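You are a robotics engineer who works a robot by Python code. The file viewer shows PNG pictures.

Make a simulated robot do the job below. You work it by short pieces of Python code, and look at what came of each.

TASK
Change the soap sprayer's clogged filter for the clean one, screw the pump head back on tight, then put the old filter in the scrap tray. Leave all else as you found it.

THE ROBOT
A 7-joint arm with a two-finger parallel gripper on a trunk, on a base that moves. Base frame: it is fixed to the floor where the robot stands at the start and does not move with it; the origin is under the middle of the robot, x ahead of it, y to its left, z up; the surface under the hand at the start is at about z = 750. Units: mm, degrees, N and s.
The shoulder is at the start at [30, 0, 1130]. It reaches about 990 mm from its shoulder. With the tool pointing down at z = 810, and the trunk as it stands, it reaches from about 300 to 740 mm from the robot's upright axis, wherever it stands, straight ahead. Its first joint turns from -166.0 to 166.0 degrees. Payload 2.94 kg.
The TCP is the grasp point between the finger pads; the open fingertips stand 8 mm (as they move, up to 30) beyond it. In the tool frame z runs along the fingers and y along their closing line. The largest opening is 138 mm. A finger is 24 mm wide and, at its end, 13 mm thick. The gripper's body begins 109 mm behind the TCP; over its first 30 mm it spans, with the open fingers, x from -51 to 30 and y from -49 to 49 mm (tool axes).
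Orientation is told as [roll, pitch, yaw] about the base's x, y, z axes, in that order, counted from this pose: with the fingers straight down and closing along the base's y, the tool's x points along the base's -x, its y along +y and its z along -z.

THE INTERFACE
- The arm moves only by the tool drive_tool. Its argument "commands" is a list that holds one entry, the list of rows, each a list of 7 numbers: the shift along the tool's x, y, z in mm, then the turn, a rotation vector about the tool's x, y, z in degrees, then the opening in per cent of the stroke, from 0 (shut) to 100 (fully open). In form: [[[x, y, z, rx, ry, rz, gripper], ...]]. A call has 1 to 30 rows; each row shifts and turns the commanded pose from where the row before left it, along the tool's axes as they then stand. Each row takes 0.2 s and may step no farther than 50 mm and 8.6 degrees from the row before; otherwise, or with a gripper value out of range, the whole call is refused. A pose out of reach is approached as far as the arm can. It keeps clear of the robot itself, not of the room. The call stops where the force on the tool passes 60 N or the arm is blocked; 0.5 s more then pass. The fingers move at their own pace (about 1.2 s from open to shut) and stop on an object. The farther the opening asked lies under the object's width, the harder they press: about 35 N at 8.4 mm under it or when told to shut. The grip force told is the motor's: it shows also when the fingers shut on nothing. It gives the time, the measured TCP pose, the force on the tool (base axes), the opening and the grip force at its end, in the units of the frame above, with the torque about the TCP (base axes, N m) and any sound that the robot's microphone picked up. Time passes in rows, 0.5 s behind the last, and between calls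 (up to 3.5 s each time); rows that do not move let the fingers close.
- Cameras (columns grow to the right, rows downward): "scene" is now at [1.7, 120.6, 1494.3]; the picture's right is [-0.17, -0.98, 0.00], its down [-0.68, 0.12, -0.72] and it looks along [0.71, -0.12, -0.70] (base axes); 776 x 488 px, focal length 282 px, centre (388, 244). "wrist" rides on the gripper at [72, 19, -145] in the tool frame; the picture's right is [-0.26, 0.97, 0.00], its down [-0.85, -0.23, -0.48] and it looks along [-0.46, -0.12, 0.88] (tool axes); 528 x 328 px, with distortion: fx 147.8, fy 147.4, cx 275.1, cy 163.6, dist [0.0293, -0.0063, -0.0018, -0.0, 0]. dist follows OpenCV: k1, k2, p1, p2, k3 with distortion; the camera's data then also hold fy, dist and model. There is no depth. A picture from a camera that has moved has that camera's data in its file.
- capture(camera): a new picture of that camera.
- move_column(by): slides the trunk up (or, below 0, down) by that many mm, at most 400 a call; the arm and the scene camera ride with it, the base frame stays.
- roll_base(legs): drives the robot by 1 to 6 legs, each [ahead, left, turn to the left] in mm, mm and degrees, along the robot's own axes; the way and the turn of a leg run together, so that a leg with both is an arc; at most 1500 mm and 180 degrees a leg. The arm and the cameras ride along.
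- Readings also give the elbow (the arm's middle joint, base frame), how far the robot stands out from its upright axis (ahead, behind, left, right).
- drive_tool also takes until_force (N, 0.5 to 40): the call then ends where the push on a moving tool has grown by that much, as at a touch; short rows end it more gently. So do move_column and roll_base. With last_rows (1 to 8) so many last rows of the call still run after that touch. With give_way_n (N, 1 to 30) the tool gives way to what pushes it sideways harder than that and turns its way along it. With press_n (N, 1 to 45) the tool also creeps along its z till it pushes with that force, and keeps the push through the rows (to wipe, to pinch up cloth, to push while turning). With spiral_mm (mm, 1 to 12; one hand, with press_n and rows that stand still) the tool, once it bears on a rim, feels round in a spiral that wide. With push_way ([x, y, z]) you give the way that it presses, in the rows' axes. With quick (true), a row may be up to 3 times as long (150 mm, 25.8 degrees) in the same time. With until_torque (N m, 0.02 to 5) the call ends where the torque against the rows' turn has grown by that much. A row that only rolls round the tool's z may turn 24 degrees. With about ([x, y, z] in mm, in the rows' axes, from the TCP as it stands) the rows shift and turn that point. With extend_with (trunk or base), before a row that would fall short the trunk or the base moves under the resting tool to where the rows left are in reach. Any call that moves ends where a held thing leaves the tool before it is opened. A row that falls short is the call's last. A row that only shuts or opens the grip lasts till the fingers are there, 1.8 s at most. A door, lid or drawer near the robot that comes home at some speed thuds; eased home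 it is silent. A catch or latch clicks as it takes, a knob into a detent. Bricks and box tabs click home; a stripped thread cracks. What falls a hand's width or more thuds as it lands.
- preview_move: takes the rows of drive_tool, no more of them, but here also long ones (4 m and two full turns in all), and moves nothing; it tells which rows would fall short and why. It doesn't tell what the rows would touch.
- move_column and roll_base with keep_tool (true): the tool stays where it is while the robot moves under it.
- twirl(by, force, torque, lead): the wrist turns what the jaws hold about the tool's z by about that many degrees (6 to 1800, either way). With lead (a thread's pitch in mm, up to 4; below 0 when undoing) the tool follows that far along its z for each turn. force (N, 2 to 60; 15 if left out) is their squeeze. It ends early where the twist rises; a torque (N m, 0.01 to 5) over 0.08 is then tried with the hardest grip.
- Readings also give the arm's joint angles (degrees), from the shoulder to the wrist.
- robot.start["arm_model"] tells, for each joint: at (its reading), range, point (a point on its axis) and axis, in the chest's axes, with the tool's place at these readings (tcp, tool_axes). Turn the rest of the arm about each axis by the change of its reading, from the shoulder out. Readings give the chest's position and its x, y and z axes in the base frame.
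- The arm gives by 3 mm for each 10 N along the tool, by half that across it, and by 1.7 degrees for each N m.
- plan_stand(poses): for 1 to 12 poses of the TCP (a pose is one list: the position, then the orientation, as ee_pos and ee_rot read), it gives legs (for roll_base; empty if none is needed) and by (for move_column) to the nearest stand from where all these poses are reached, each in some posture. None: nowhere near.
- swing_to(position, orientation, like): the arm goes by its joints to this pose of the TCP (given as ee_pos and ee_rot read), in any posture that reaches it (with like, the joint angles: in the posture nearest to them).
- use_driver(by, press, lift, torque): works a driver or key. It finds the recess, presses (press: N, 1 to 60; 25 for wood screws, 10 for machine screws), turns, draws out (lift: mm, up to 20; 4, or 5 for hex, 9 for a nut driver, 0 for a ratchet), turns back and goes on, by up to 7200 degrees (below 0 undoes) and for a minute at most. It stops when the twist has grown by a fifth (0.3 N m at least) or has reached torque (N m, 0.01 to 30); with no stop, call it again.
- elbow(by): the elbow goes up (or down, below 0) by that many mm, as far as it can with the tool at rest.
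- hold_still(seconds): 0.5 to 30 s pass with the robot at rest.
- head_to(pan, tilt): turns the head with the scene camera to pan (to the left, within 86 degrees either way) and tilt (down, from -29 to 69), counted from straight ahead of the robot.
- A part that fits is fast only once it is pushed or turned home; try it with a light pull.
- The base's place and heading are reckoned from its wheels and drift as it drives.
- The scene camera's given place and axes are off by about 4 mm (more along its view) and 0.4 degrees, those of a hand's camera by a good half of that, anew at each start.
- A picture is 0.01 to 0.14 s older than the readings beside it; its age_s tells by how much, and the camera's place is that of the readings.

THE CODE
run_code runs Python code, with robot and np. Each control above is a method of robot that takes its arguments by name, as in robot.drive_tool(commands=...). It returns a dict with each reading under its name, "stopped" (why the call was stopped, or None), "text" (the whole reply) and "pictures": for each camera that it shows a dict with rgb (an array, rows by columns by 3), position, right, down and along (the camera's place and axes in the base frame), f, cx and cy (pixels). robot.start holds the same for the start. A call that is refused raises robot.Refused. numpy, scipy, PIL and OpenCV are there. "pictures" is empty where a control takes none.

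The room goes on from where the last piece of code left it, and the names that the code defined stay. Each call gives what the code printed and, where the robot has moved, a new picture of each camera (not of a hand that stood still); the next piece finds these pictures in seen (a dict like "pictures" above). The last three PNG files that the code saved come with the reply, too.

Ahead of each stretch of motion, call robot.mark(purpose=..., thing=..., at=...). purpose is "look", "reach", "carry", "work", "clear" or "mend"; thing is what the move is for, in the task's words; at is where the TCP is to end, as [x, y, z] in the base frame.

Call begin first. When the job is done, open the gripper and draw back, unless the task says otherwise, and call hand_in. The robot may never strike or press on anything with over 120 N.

Request:
begin()

```text
The code runs in /workdir/runs/start0.
time_s: 0.0
ee_pos: [450.5, -23.0, 1175.2]
ee_rot: [0.0, 0.0, 0.1]
ft_force: [0.1, -0.6, -0.2]
wrist_torque: [0.02, 0.01, -0.03]
opening: 138.2
grip_force: 0.0
joint angles: [-15.1, 6.3, -20.0, 95.5, 2.3, 78.5, -5.3]
elbow: [101.9, 4.0, 1484.6]
trunk travel left (down, up): [-350.0, 104.0]
robot x, y, heading: [1.5, 1.2, -0.1]
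stands out: [502.0, 283.0, 283.0, 283.0]
chest position: [0.2, 0.5, 1130.3]
chest axes: [[1.0, 0.0, 0.0], [0.0, 1.0, 0.0], [0.0, 0.0, 1.0]]
head pan, tilt: [-10.0, 44.0]
at 0 s; pictures: scene, wrist
```

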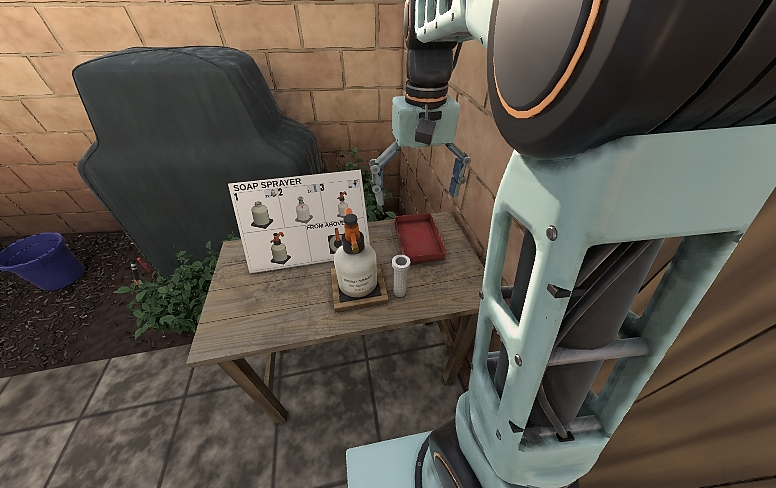

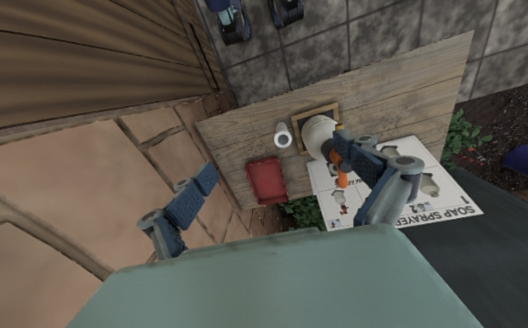

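```python
from PIL import Image
import cv2, json
print(robot.start.keys())
P=robot.start['pictures']
for k,v in P.items():
    print(k,{a:(b if a!='rgb' else b.shape) for a,b in v.items()})
print(robot.start['arm_model'])
def crop(img,x0,y0,x1,y1,s,name):
    im=Image.fromarray(img[y0:y1,x0:x1]).resize(((x1-x0)*s,(y1-y0)*s),Image.BICUBIC); im.save(name)
crop(P['scene']['rgb'],215,160,465,325,5,'a.png')
crop(P['wrist']['rgb'],230,90,490,240,5,'b.png')
```

```text
dict_keys(['stopped', 'text', 'time_s', 'ee_pos', 'ee_rot', 'ft_force', 'wrist_torque', 'opening', 'grip_force', 'joint angles', 'elbow', 'trunk travel left (down, up)', 'robot x, y, heading', 'stands out', 'chest position', 'chest axes', 'head pan, tilt', 'pictures', 'arm_model'])
scene {'position': array([   1.7,  120.6, 1494.3]), 'right': array([-0.1732, -0.9849,  0.    ]), 'down': array([-0.6847,  0.1204, -0.7189]), 'along': array([ 0.708 , -0.1245, -0.6952]), 'f': 282.2, 'cx': 388.0, 'cy': 244.0, 'age_s': 0.028, 'rgb': (488, 776, 3)}
wrist {'position': array([ 380. ,   -1.8, 1322.8]), 'right': array([ 0.2622,  0.965 , -0.    ]), 'down': array([ 0.849 , -0.2307,  0.4754]), 'along': array([ 0.4588, -0.1247, -0.8797]), 'f': 147.8, 'cx': 275.1, 'cy': 163.6, 'fy': 147.4, 'dist': array([ 0.0293, -0.0063, -0.0018, -0.    ,  0.    ]), 'model': 'radial', 'age_s': 0.034, 'rgb': (328, 528, 3)}
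{'at': [-15.05, 6.33, -19.98, 95.53, 2.29, 78.53, -5.28], 'range': [[-164.0, 164.0], [-84.0, 118.0], [-147.0, 147.0], [2.0, 147.0], [-164.0, 164.0], [-115.0, 115.0], [-172.0, 172.0]], 'point': [[30.0, 0.0, -140.0], [30.0, 0.0, 0.0], [41.5, 3.1, 107.3], [102.3, 7.3, 354.3], [218.4, -2.0, 365.5], [450.7, -23.4, 318.1], [450.7, -23.3, 248.1]], 'axis': [[0.0, 0.0, -1.0], [-0.2597, 0.9657, 0.0], [0.1065, 0.0287, 0.9939], [0.0839, 0.9958, -0.0377], [0.9759, -0.0897, -0.1991], [0.0919, 0.9958, 0.0015], [-0.0001, 0.0016, -1.0]], 'slides': [False, False, False, False, False, False, False], 'tcp': [450.7, -23.0, 46.1], 'tool_axes': [[-1.0, -0.0002, 0.0001], [-0.0002, 1.0, 0.0016], [-0.0001, 0.0016, -1.0]]}
at 0 s; pictures: a.png, b.png
```

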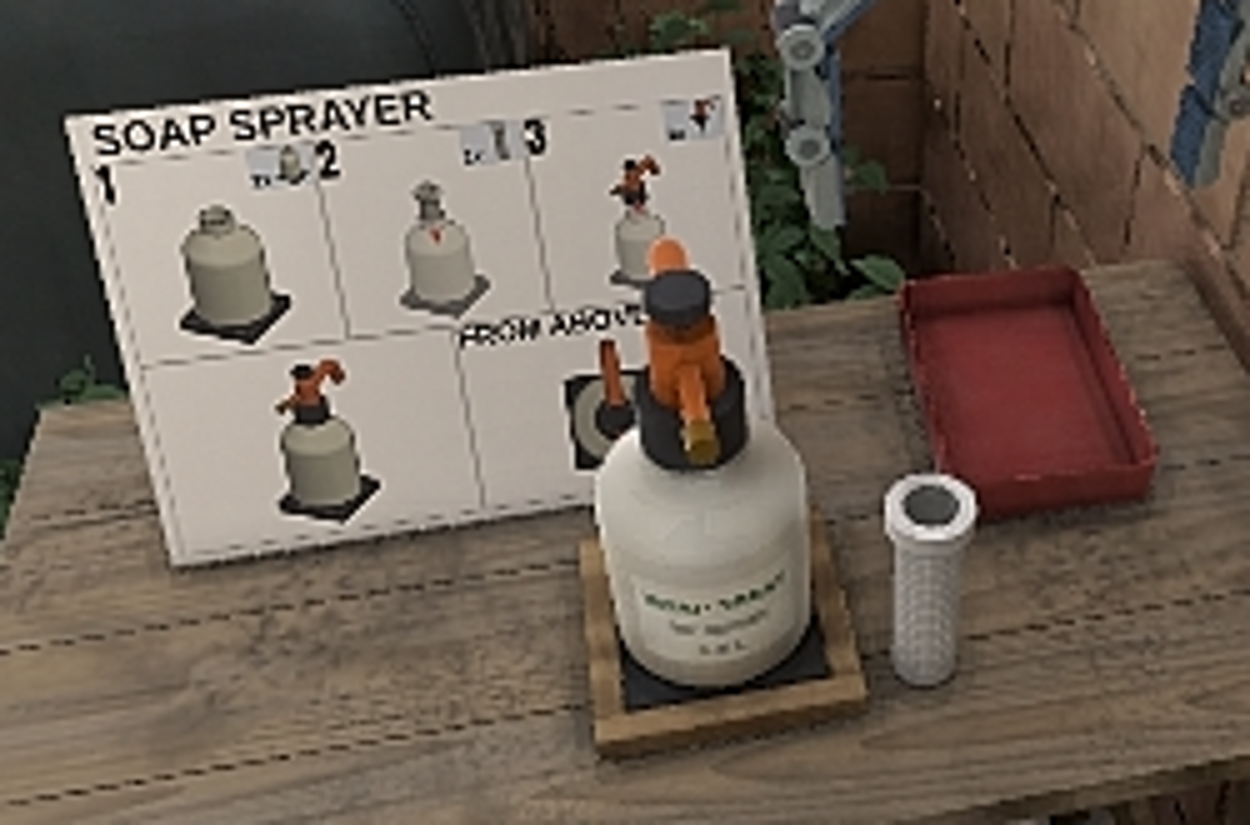

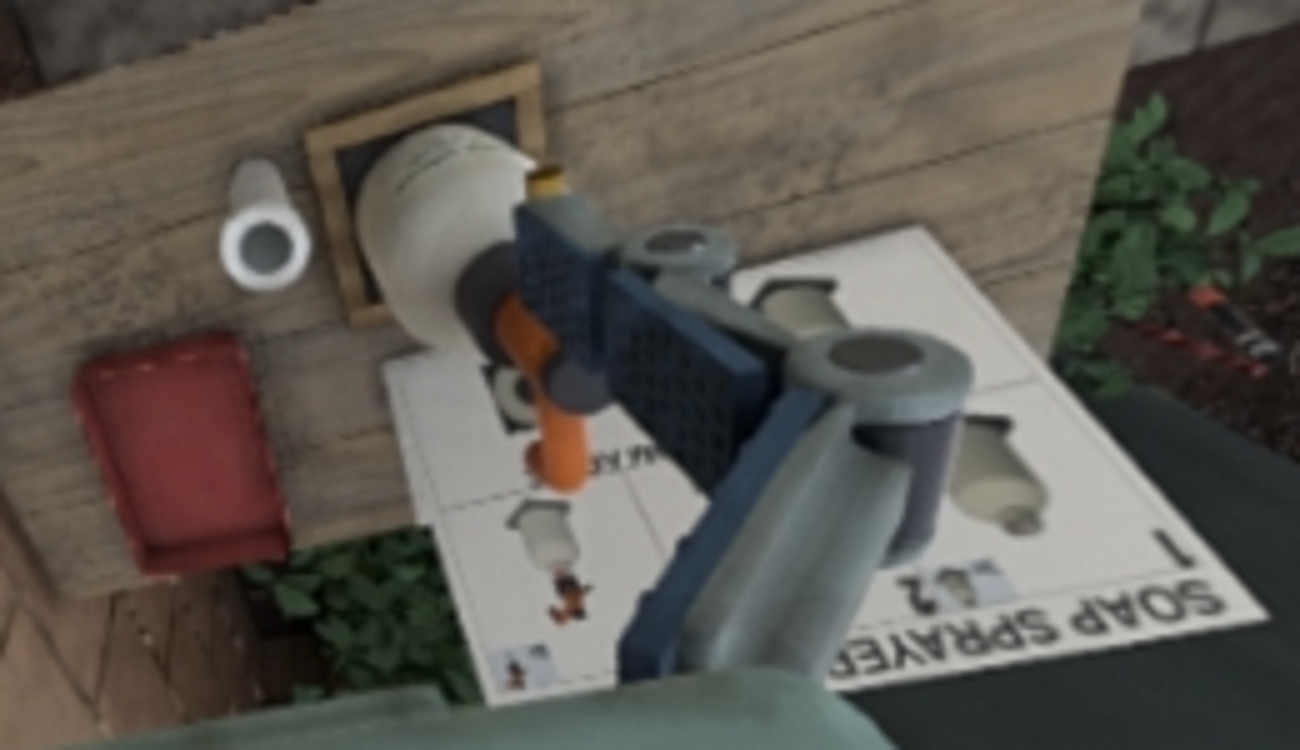

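```python
def crop(img,x0,y0,x1,y1,s,name,grid=0):
    im=Image.fromarray(img[y0:y1,x0:x1]).resize(((x1-x0)*s,(y1-y0)*s),Image.LANCZOS)
    if grid:
        from PIL import ImageDraw
        d=ImageDraw.Draw(im)
        for x in range((x0//grid+1)*grid,x1,grid):
            X=(x-x0+0.5)*s; d.line([(X,0),(X,8)],fill=(255,255,0)); d.text((X+2,8),str(x),fill=(255,255,0))
        for y in range((y0//grid+1)*grid,y1,grid):
            Y=(y-y0+0.5)*s; d.line([(0,Y),(8,Y)],fill=(255,255,0)); d.text((10,Y-4),str(y),fill=(255,255,0))
    im.save(name)
def ray(c,u,v):
    if 'dist' in c:
        K=np.array([[c['f'],0,c['cx']],[0,c['fy'],c['cy']],[0,0,1]])
        x,y=cv2.undistortPointsIter(np.array([[[u,v]]],float),K,np.array(c['dist']),None,None,(3,100,1e-9))[0,0]
    else:
        x=(u-c['cx'])/c['f']; y=(v-c['cy'])/c['f']
    d=x*np.array(c['right'])+y*np.array(c['down'])+np.array(c['along'])
    return np.array(c['position'],float),d/np.linalg.norm(d)
def proj(c,p):
    p=np.atleast_2d(np.array(p,float))-c['position']
    q=np.stack([p@c['right'],p@c['down'],p@c['along']],1)
    if 'dist' in c:
        K=np.array([[c['f'],0,c['cx']],[0,c['fy'],c['cy']],[0,0,1]])
        return cv2.projectPoints(q,np.zeros(3),np.zeros(3),K,np.array(c['dist']))[0][:,0]
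    return np.stack([c['cx']+c['f']*q[:,0]/q[:,2],c['cy']+c['f']*q[:,1]/q[:,2]],1)
def onz(c,u,v,z):
    o,d=ray(c,u,v); return o+d*(z-o[2])/d[2]
def tri(*obs):
    A=np.zeros((3,3));b=np.zeros(3);R=[]
    for c,u,v in obs:
        o,d=ray(c,u,v);M=np.eye(3)-np.outer(d,d);A+=M;b+=M@o;R.append((o,M))
    p=np.linalg.solve(A,b)
    return p.round(1),[round(float(np.linalg.norm(M@(p-o))),1) for o,M in R]
S0=P['scene'];W0=P['wrist']
def s(x,y): return (S0,215+x/5-0.5,160+y/5-0.5)
def w(x,y): return (W0,230+x/5-0.5,90+y/5-0.5)
print('filter top',tri(s(931,505),w(265,247)))
print('knob',tri(s(679,292),w(581,383)))
print('nozzle',tri(s(702,442),w(545,178)))
print('frame near right',tri(s(866,692),w(305,133)))
print('frame near left',tri(s(596,738),w(540,62)))
print('tray near right',tri(s(1156,462),w(76,368)))
print('tray far left',tri(s(902,283),w(291,558)))
print('card top left',tri(s(66,116),w(1268,618)))
print('card bot left',tri(s(172,567),w(922,227)))
print('handle',tri(s(666,247),w(565,480)))
crop(S0['rgb'],225,165,375,280,9,'a.png',10)
crop(S0['rgb'],325,200,425,315,10,'b.png',10)
```

```text
filter top (array([524.3, -13. , 908.4]), [5.4, 5.4])
knob (array([ 587.2,  114.4, 1026.6]), [4.7, 4.7])
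nozzle (array([ 493. ,  111.5, 1008.1]), [5.1, 5.1])
frame near right (array([494.2,  29.4, 781. ]), [5.6, 5.6])
frame near left (array([493.2, 193.5, 774.2]), [5.0, 5.0])
tray near right (array([ 601.3, -177.2,  838. ]), [1.8, 1.8])
tray far left (array([884.8, -69.2, 776.8]), [6.1, 6.1])
card top left (array([ 863. ,  489.3, 1006.1]), [1.9, 1.9])
card bot left (array([704.4, 482.5, 743.9]), [2.8, 2.8])
handle (array([675.2, 117.8, 989.9]), [5.9, 5.9])
at 0 s; pictures: a.png, b.png
```

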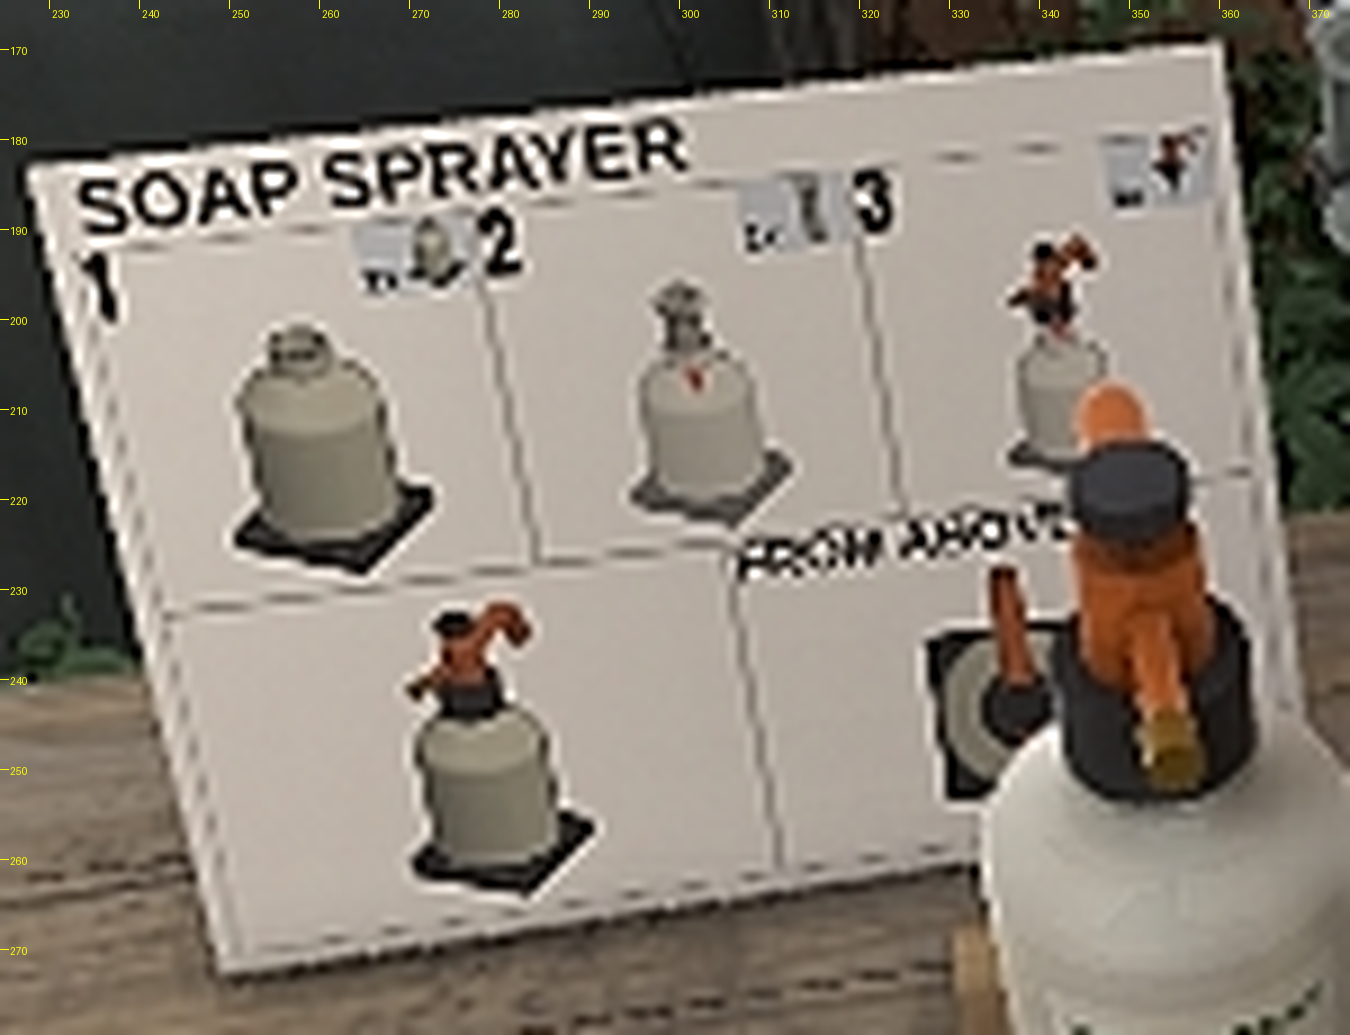

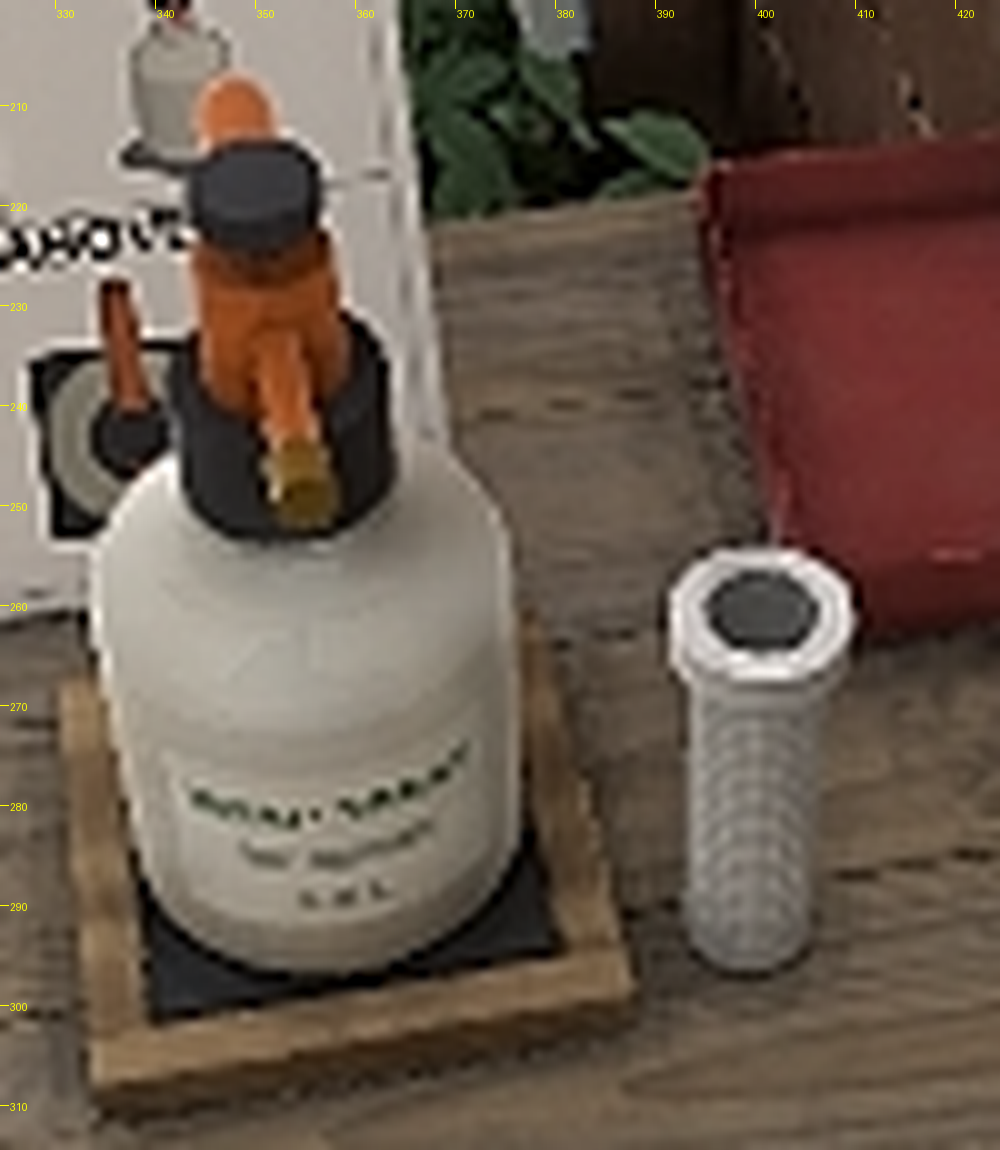

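```python
def b(x,y): return (325+x/10-0.5,200+y/10-0.5)
for n,p,z in [('frame nl bottom',b(103,1120),750),('frame nr bottom',b(630,1025),750),('frame nl top',b(92,1085),772),('frame nr top',b(635,985),772),('frame fl top',b(62,685),772),('frame fr top',b(535,612),772),
              ('filter bottom front',b(748,972),750),('filter bottom c',b(748,925),750),('filter top',b(762,610),880),('filter top',b(762,610),900),('bottle front',b(335,975),760),('knob',b(255,180),1020),('knob',b(255,180),1040)]:
    print(n,onz(S0,*p,z).round(1))
for n,p in [('tab nl',(187,364)),('tab fl',(223,241)),('tab fr',(452,212)),('tray fl',(396,216)),('tray fr',(430,213)),('tray nr',(446,253)),('card bl',(249,273)),('card b2',(333,260))]:
    print(n,onz(S0,*p,750).round(0),onz(S0,*p,780).round(0))
crop(S0['rgb'],360,80,480,215,8,'a.png',10)
crop(W0['rgb'],265,95,375,200,10,'b.png',10)
print(proj(S0,[[450.5,-23+69,1175.2-8],[450.5,-23-69,1175.2-8],[450.5,-23+69+13,1175.2-8],[450.5,-23-69-13,1175.2-8]]))
print(proj(W0,[[450.5+sx*12,-23+sy*69,1175.2-8] for sx in(-1,1) for sy in (-1,1)]))
crop(W0['rgb'],130,110,440,270,4,'c.png',10)
```

```text
frame nl bottom [496.8 197.8 750. ]
frame nr bottom [502.9  34.1 750. ]
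frame nl top [494.9 198.3 772. ]
frame nr top [502.1  32.6 772. ]
frame fl top [655.8 202.5 772. ]
frame fr top [661.2  39.9 772. ]
filter bottom front [516.1  -6.3 750. ]
filter bottom c [534. -10. 750.]
filter top [551.8 -14.2 880. ]
filter top [533.9  -9.8 900. ]
bottle front [530.5 123.1 760. ]
knob [ 602.9  118.2 1020. ]
knob [ 577.5  118.3 1040. ]
tab nl [403. 588. 750.] [387. 569. 780.]
tab fl [886. 608. 750.] [850. 588. 780.]
tab fr [ 907. -318.  750.] [ 870. -300.  780.]
tray fl [922. -75. 750.] [884. -68. 780.]
tray fr [ 917. -223.  750.] [ 880. -209.  780.]
tray nr [ 676. -214.  750.] [ 649. -201.  780.]
card bl [701. 482. 750.] [673. 467. 780.]
card b2 [713. 196. 750.] [684. 193. 780.]
[[385.83243118 202.70969775]
 [452.99743321 195.74806664]
 [379.290129   203.3878053 ]
 [459.11707066 195.11376816]]
[[214.2375828  160.59546232]
 [333.05735257 130.32013523]
 [222.93868724 176.98876271]
 [334.74093937 150.42547314]]
at 0 s; pictures: a.png, b.png, c.png
```

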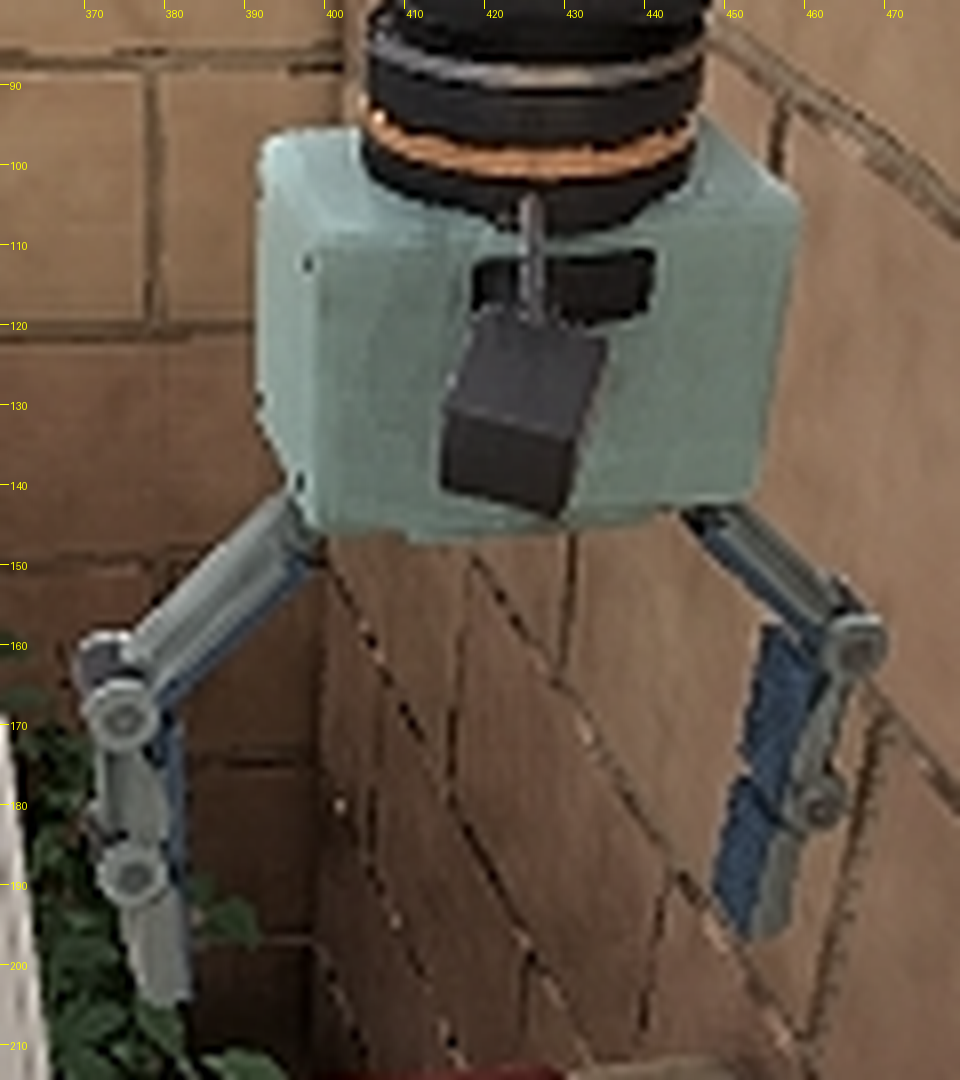

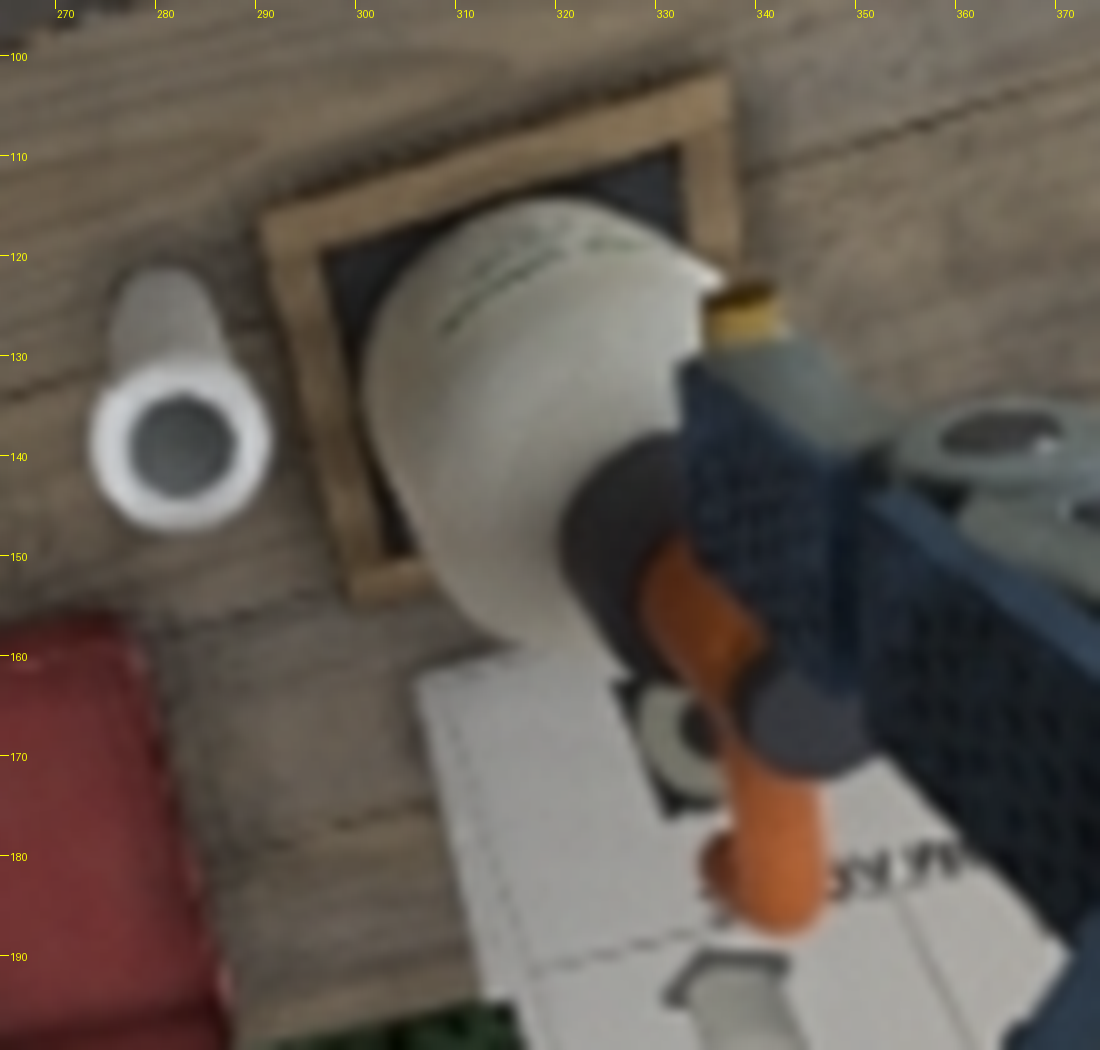

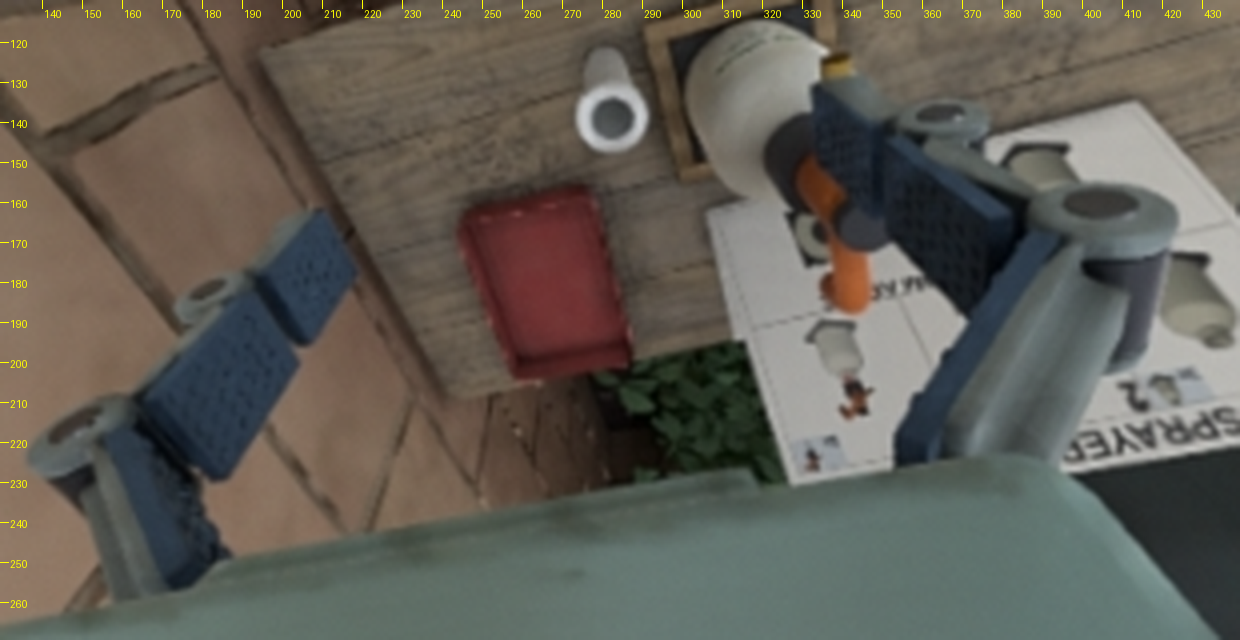

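```python
from scipy.spatial.transform import Rotation as Rot
R0=np.diag([-1.,1,-1])
def RR(rpy): return Rot.from_euler('xyz',rpy,degrees=True).as_matrix()@R0
def rpy_of(R): return Rot.from_matrix(R@R0.T).as_euler('xyz',degrees=True)
class St: pass
st=St(); st.p=np.array(robot.start['ee_pos'],float); st.R=RR(robot.start['ee_rot']); st.g=100.; st.last=robot.start
LOG=[robot.start]
def rows_from(poses,p=None,R=None):
    p=st.p.copy() if p is None else p; R=st.R.copy() if R is None else R; rows=[]
    for q,Q,g in poses:
        d=R.T@(np.array(q)-p); r=Rot.from_matrix(R.T@Q).as_rotvec(degrees=True)
        rows.append([*map(float,d),*map(float,r),float(g)]); p=np.array(q,float); R=Q
    return rows
def ease(n):
    w=np.ones(n)
    if n>=6: w[0]=w[-1]=0.4; w[1]=w[-2]=0.8
    elif n>=3: w[0]=w[-1]=0.6
    return np.cumsum(w)/w.sum()
def line(p0,a0,p1,a1,g0,g1,step=35,astep=8.3,n=None):
    p0,p1,a0,a1=[np.array(v,float) for v in (p0,p1,a0,a1)]
    if n is None:
        n=1
        while True:
            m=np.diff(np.r_[0,ease(n)]).max()
            if m*np.linalg.norm(p1-p0)<=step and m*np.linalg.norm(a1-a0)<=astep: break
            n+=1
    return [(p0+(p1-p0)*t,RR(a0+(a1-a0)*t),g0+(g1-g0)*t) for t in ease(n)]
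def show(r):
    print({k:r.get(k) for k in ['stopped','time_s','ee_pos','ee_rot','ft_force','wrist_torque','opening','grip_force','joint angles']})
def go(poses,full=False,**kw):
    rows=rows_from(poses)
    r=robot.drive_tool(commands=[rows],**kw); LOG.append(r); st.last=r
    st.g=poses[-1][2]
    if r['stopped'] or kw:
        st.p=np.array(r['ee_pos'],float); st.R=RR(r['ee_rot'])
    else:
        st.p=np.array(poses[-1][0],float); st.R=poses[-1][1]
    if full or r['stopped'] or kw: print(r['text'])
    else: show(r)
    return r
ps=line(st.p,[0,0,0.1],[535,75,1150],[0,0,-80],100,85)
ps2=line([535,75,1150],[0,0,-80],[578,116,1095],[0,0,-153],85,75)
print(robot.preview_move(commands=[rows_from(ps+ps2)])['text'])
robot.mark(purpose='reach',thing='pump head',at=[578,116,965])
r=go(ps,full=True); W1=r['pictures']['wrist']; S1=r['pictures']['scene']
crop(W1['rgb'],190,70,370,230,6,'a.png',10)
```

```text
every row is in reach
time_s: 2.9
ee_pos: [534.8, 74.6, 1150.3]
ee_rot: [0.0, 0.0, -80.2]
ft_force: [-0.1, 0.7, 1.0]
wrist_torque: [0.03, -0.03, -0.01]
opening: 118.1
grip_force: 0.0
joint angles: [-26.0, 22.1, -24.4, 80.0, 9.0, 79.9, 81.7]
elbow: [182.8, 59.2, 1452.2]
joints allow a turn about the tool's z of: [130.0, -270.0]
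trunk travel left (down, up): [-350.0, 104.0]
robot x, y, heading: [1.5, 1.2, -0.1]
stands out: [617.0, 283.0, 283.0, 283.0]
chest position: [0.0, 0.6, 1130.3]
chest axes: [[1.0, 0.0, 0.0002], [0.0, 1.0, -0.0001], [-0.0002, 0.0001, 1.0]]
head pan, tilt: [-10.0, 44.0]
Traceback (most recent call last):
  File "code4", line 46, in <module>
    r=go(ps,full=True); W1=r['pictures']['wrist']; S1=r['pictures']['scene']
                           ~~~~~~~~~~~~~^^^^^^^^^
KeyError: 'wrist'
at 3 s; pictures: scene, wrist
```

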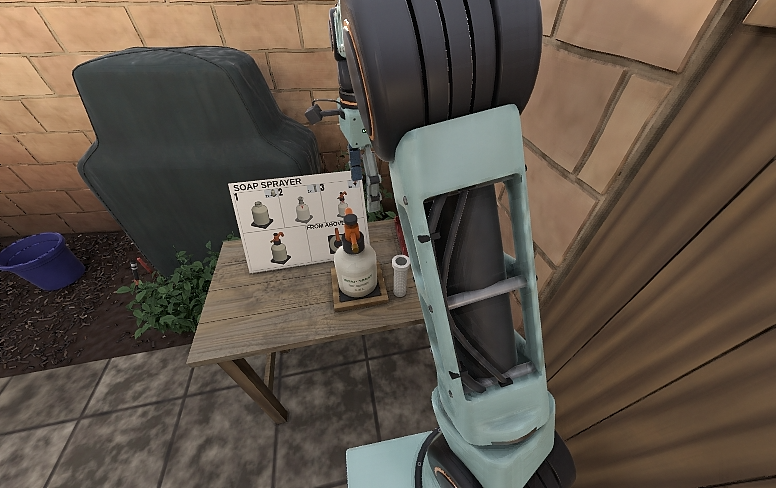

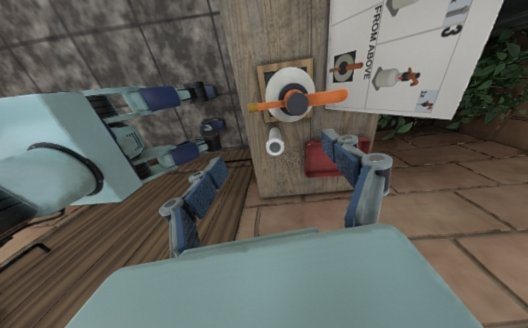

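```python
W1=seen['wrist'];S1=seen['scene']; W1['tcp']=(st.last['ee_pos'],st.last['ee_rot']); W0['tcp']=(robot.start['ee_pos'],robot.start['ee_rot'])
print({a:b_ for a,b_ in W1.items() if a!='rgb'})
crop(W1['rgb'],235,45,365,170,9,'a.png',10)
crop(W1['rgb'],315,0,505,125,7,'b.png',10)
```

```text
{'position': array([ 540. ,  148.9, 1297.3]), 'right': array([ 0.9958, -0.0923,  0.0016]), 'down': array([-0.0819, -0.8762,  0.4751]), 'along': array([-0.0424, -0.4731, -0.8799]), 'f': 147.8, 'cx': 275.1, 'cy': 163.6, 'fy': 147.4, 'dist': array([ 0.0293, -0.0063, -0.0018, -0.    ,  0.    ]), 'model': 'radial', 'age_s': 0.027, 'tcp': ([534.8, 74.6, 1150.3], [0.0, 0.0, -80.2])}
at 3 s; pictures: a.png, b.png
```

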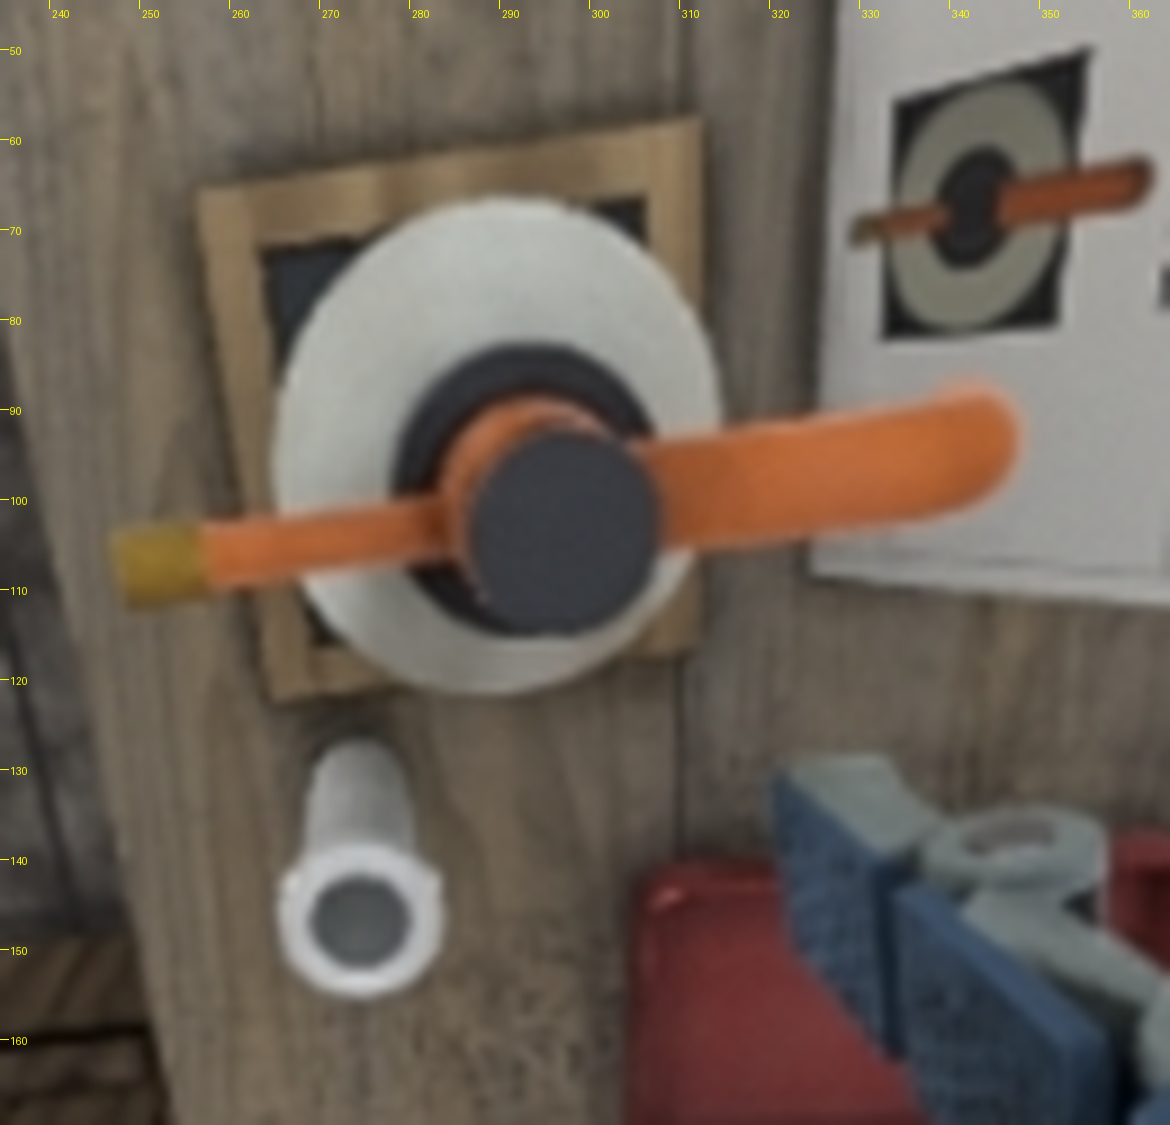

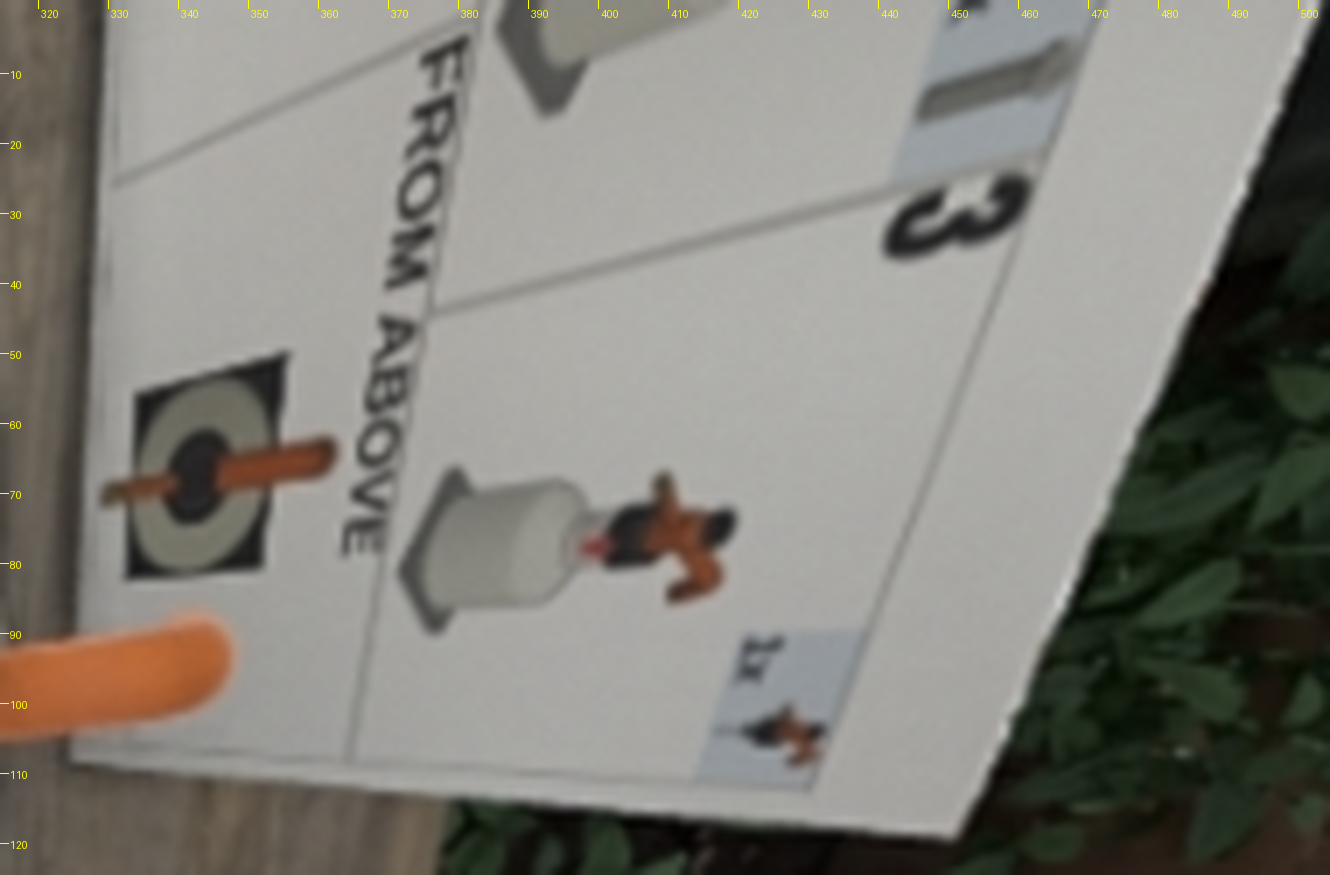

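```python
im=Image.fromarray(W1['rgb'][55:120,365:440]).resize((75*14,65*14),Image.BICUBIC).rotate(90,expand=True); im.save('a.png')
def w1(x,y): return (W1,235+x/9-0.5,45+y/9-0.5)
def w0(x,y): return (W0,265+x/10-0.5,95+y/10-0.5)
def s0(x,y): return (S0,325+x/10-0.5,200+y/10-0.5)
pts={'filter top':(w0(181,444),w1(360,921),s0(762,610)),
'knob':(w0(812,722),w1(565,533),s0(255,178)),
'nozzle':(w0(742,293),w1(113,572),s0(307,497)),
'frame nr':(w0(260,215),w1(272,703),s0(635,985)),
'frame nl':(w0(728,68),w1(197,188),s0(92,1085)),
'frame fr':(w0(348,601),w1(694,655),s0(535,612)),
'handle':(w0(785,890),w1(975,445),s0(237,115))}
for k,v in pts.items(): print(k,tri(*v[:2]),tri(*v),tri(*v[1:]))
```

```text
filter top (array([526. , -16.1, 891. ]), [3.4, 3.4]) (array([525.3, -11.5, 905.2]), [6.7, 3.6, 4.4]) (array([524.7,  -6.8, 909.8]), [0.8, 0.8])
knob (array([ 578. ,  111.9, 1030.8]), [5.0, 5.0]) (array([ 577.3,  113.8, 1037. ]), [7.3, 4.3, 5.4]) (array([ 572.8,  117.8, 1044.5]), [0.4, 0.4])
nozzle (array([ 486.8,  111.1, 1004. ]), [3.2, 3.2]) (array([ 487.5,  112.2, 1010. ]), [5.3, 2.5, 3.9]) (array([ 486.6,  115. , 1014.3]), [0.3, 0.3])
frame nr (array([494.4,  27.4, 758.8]), [3.0, 3.0]) (array([494.6,  30.6, 777.9]), [6.5, 3.4, 4.1]) (array([494.6,  34.4, 782.7]), [0.5, 0.5])
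frame nl (array([490.7, 198.1, 753.4]), [3.4, 3.4]) (array([491.1, 195.5, 772.1]), [6.5, 3.4, 4.0]) (array([490.8, 198. , 778.1]), [0.3, 0.3])
frame fr (array([662.7,  29.1, 749. ]), [1.7, 1.7]) (array([656.7,  34.1, 771.6]), [7.9, 1.2, 7.0]) (array([654.2,  39. , 780.4]), [1.8, 1.8])
handle (array([668.5, 117.7, 982.1]), [0.9, 0.9]) (array([665. , 118.3, 991.2]), [4.4, 1.2, 4.2]) (array([661.1, 120.4, 998.4]), [0.5, 0.5])
at 3 s; pictures: a.png
```

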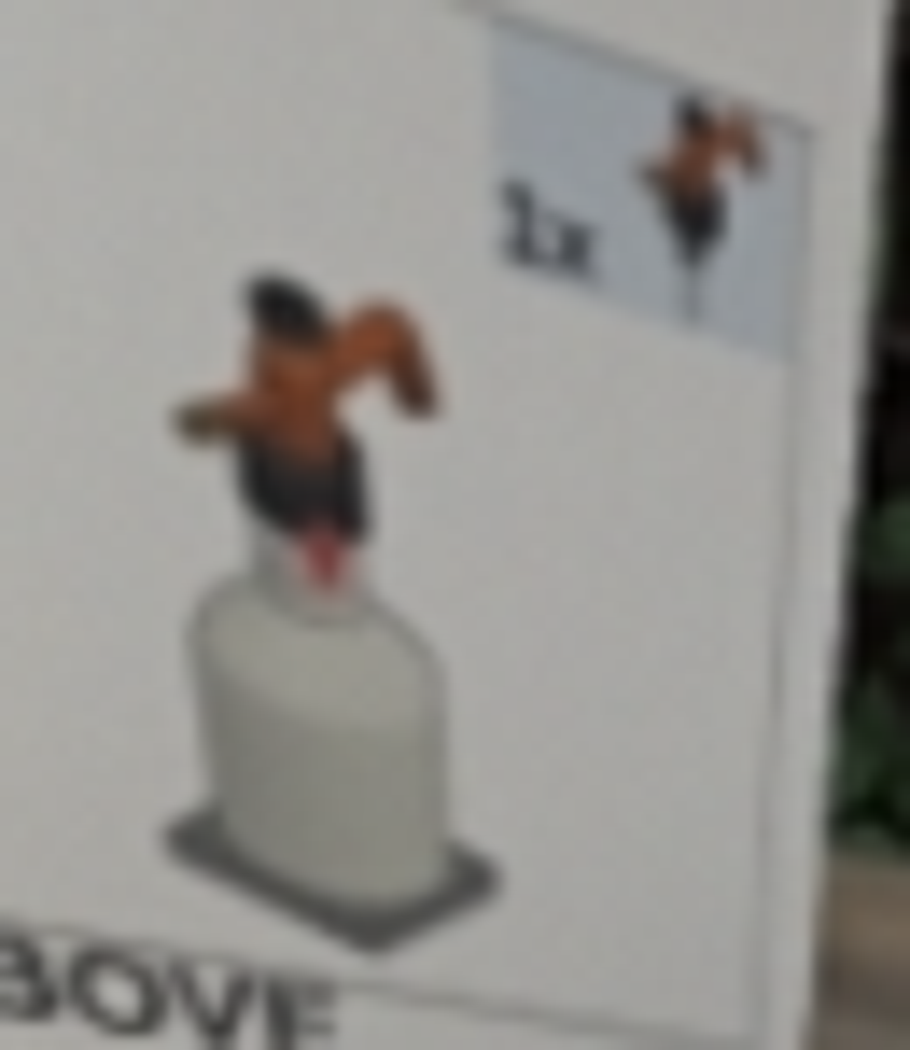

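```python
def cap(cam='wrist'):
    c=robot.capture(camera=cam)['pictures'][cam]; c['tcp']=(st.last['ee_pos'],st.last['ee_rot']); return c
r=go(line(st.p,[0,0,-80],[576,115,1085],[0,0,-153],85,72),full=True)
W2=cap(); S2=cap('scene')
crop(W2['rgb'],170,50,380,240,6,'a.png',10)
```

```text
time_s: 5.6
ee_pos: [577.0, 114.6, 1088.0]
ee_rot: [-0.2, 0.0, -153.2]
ft_force: [-0.5, -0.2, -1.5]
wrist_torque: [0.04, 0.04, -0.01]
opening: 98.9
grip_force: 0.1
joint angles: [-33.8, 34.4, -35.3, 75.3, 19.9, 76.4, 151.9]
elbow: [228.7, 107.6, 1410.2]
joints allow a turn about the tool's z of: [40.0, -350.0]
trunk travel left (down, up): [-350.0, 104.0]
robot x, y, heading: [1.5, 1.2, -0.1]
stands out: [672.0, 283.0, 283.0, 283.0]
chest position: [0.3, 0.4, 1130.3]
chest axes: [[1.0, 0.0, -0.0001], [0.0, 1.0, 0.0001], [0.0001, -0.0001, 1.0]]
head pan, tilt: [-10.0, 44.0]
at 6 s; pictures: scene, wrist, a.png
```

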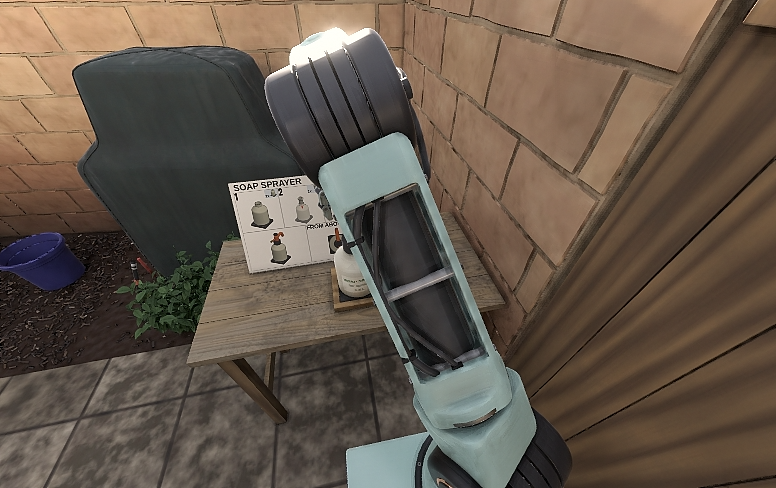

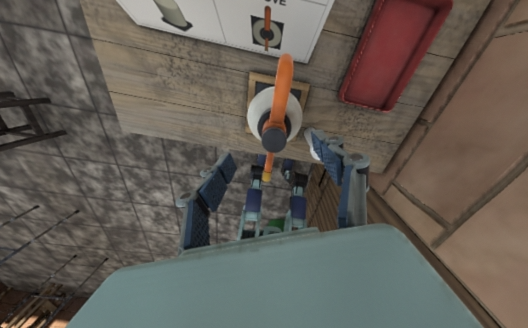

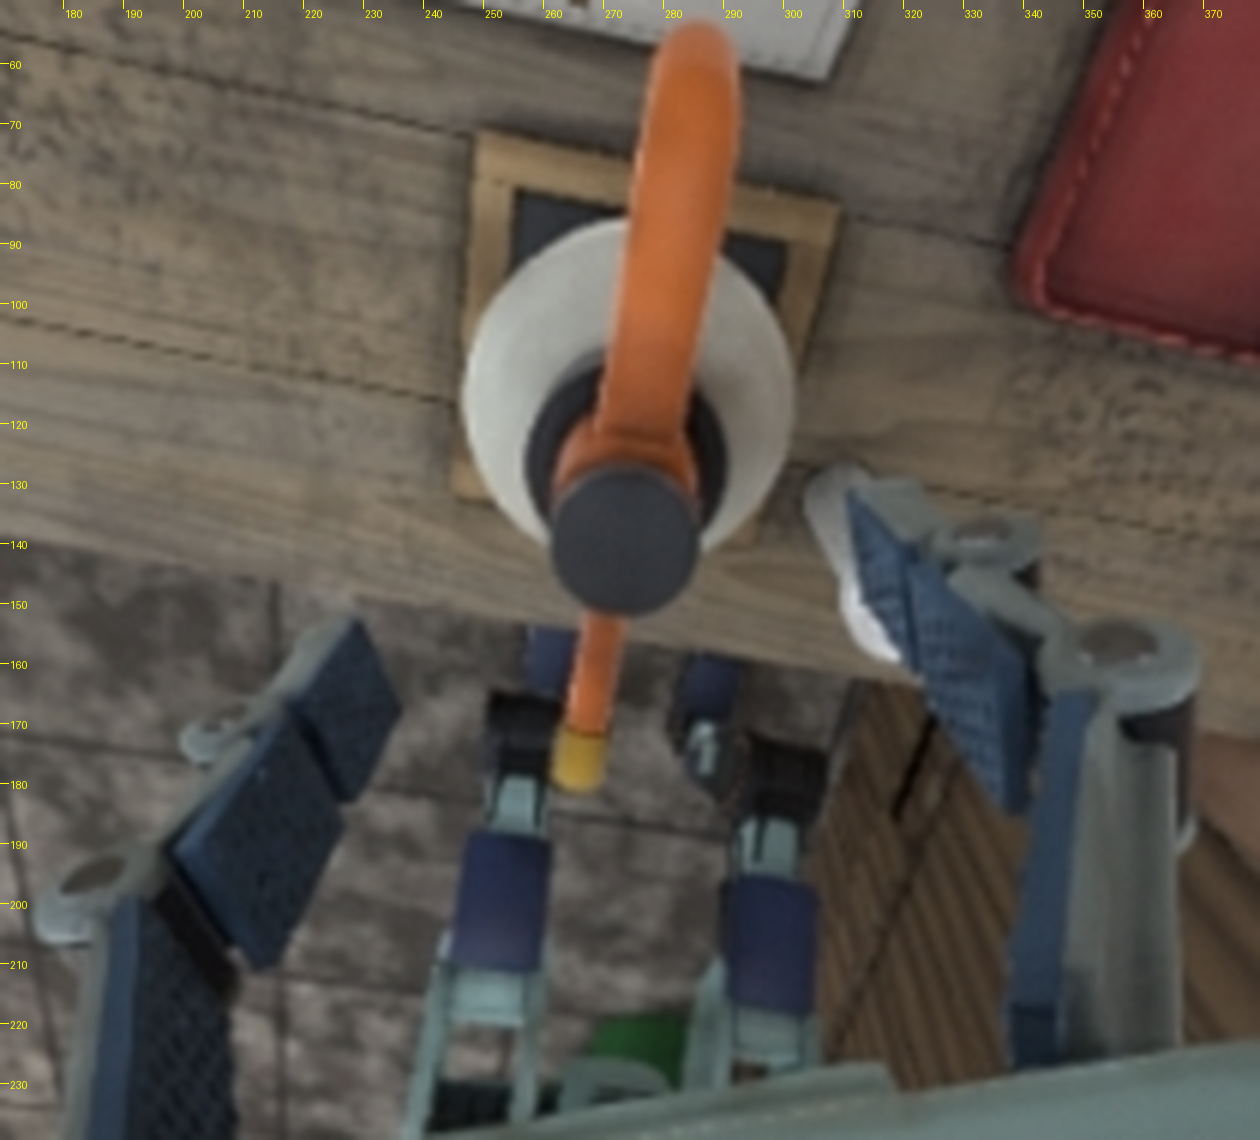

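```python
def tcp_of(c):
    # tool pose implied by the camera's given pose
    Rc=np.stack([c['right'],c['down'],c['along']],1)
    return Rc
Rc0=np.stack([W0['right'],W0['down'],W0['along']],1); Rt0=RR(robot.start['ee_rot'])
Rtc=Rt0.T@Rc0; ptc=Rt0.T@(W0['position']-np.array(robot.start['ee_pos']))
print(Rtc,ptc)
for c in (W0,W1,W2,seen['wrist']):
    Rc=np.stack([c['right'],c['down'],c['along']],1); Rt=Rc@Rtc.T
    print(c['position']-Rt@ptc, rpy_of(Rt))
def ortho(c,z,x0=380,x1=900,y0=-320,y1=600,res=1.5):
    xs=np.arange(x1,x0,-res); ys=np.arange(y1,y0,-res)
    X,Y=np.meshgrid(xs,ys,indexing='ij')
    uv=proj(c,np.stack([X.ravel(),Y.ravel(),np.full(X.size,z)],1)).astype(np.float32)
    return cv2.remap(c['rgb'],uv[:,0].reshape(X.shape),uv[:,1].reshape(X.shape),cv2.INTER_CUBIC)
ims=[ortho(c,750) for c in (W0,W1,W2,S0)]
Image.fromarray(np.vstack([np.hstack(ims[:2]),np.hstack(ims[2:])])).save('a.png')
crop(W2['rgb'],235,55,345,165,10,'b.png',10)
```

```text
[[-0.26388384 -0.84859606 -0.45858166]
 [ 0.96454091 -0.23218143 -0.12550057]
 [ 0.         -0.4754      0.8797    ]] [  70.46289166   21.32301336 -147.6       ]
[ 450.50325461  -23.00724608 1175.21819405] [-6.96988741e-15  0.00000000e+00  1.00000000e-01]
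[ 531.49067819   75.85196585 1149.68369797] [ 9.55532631e-02 -4.16978854e-04 -7.99912842e+01]
[ 576.17449301  117.82670301 1087.82779544] [-2.92698340e-01 -8.92135775e-02 -1.53035859e+02]
[ 576.17449301  117.82670301 1087.82779544] [-2.92698340e-01 -8.92135775e-02 -1.53035859e+02]
at 6 s; pictures: a.png, b.png
```

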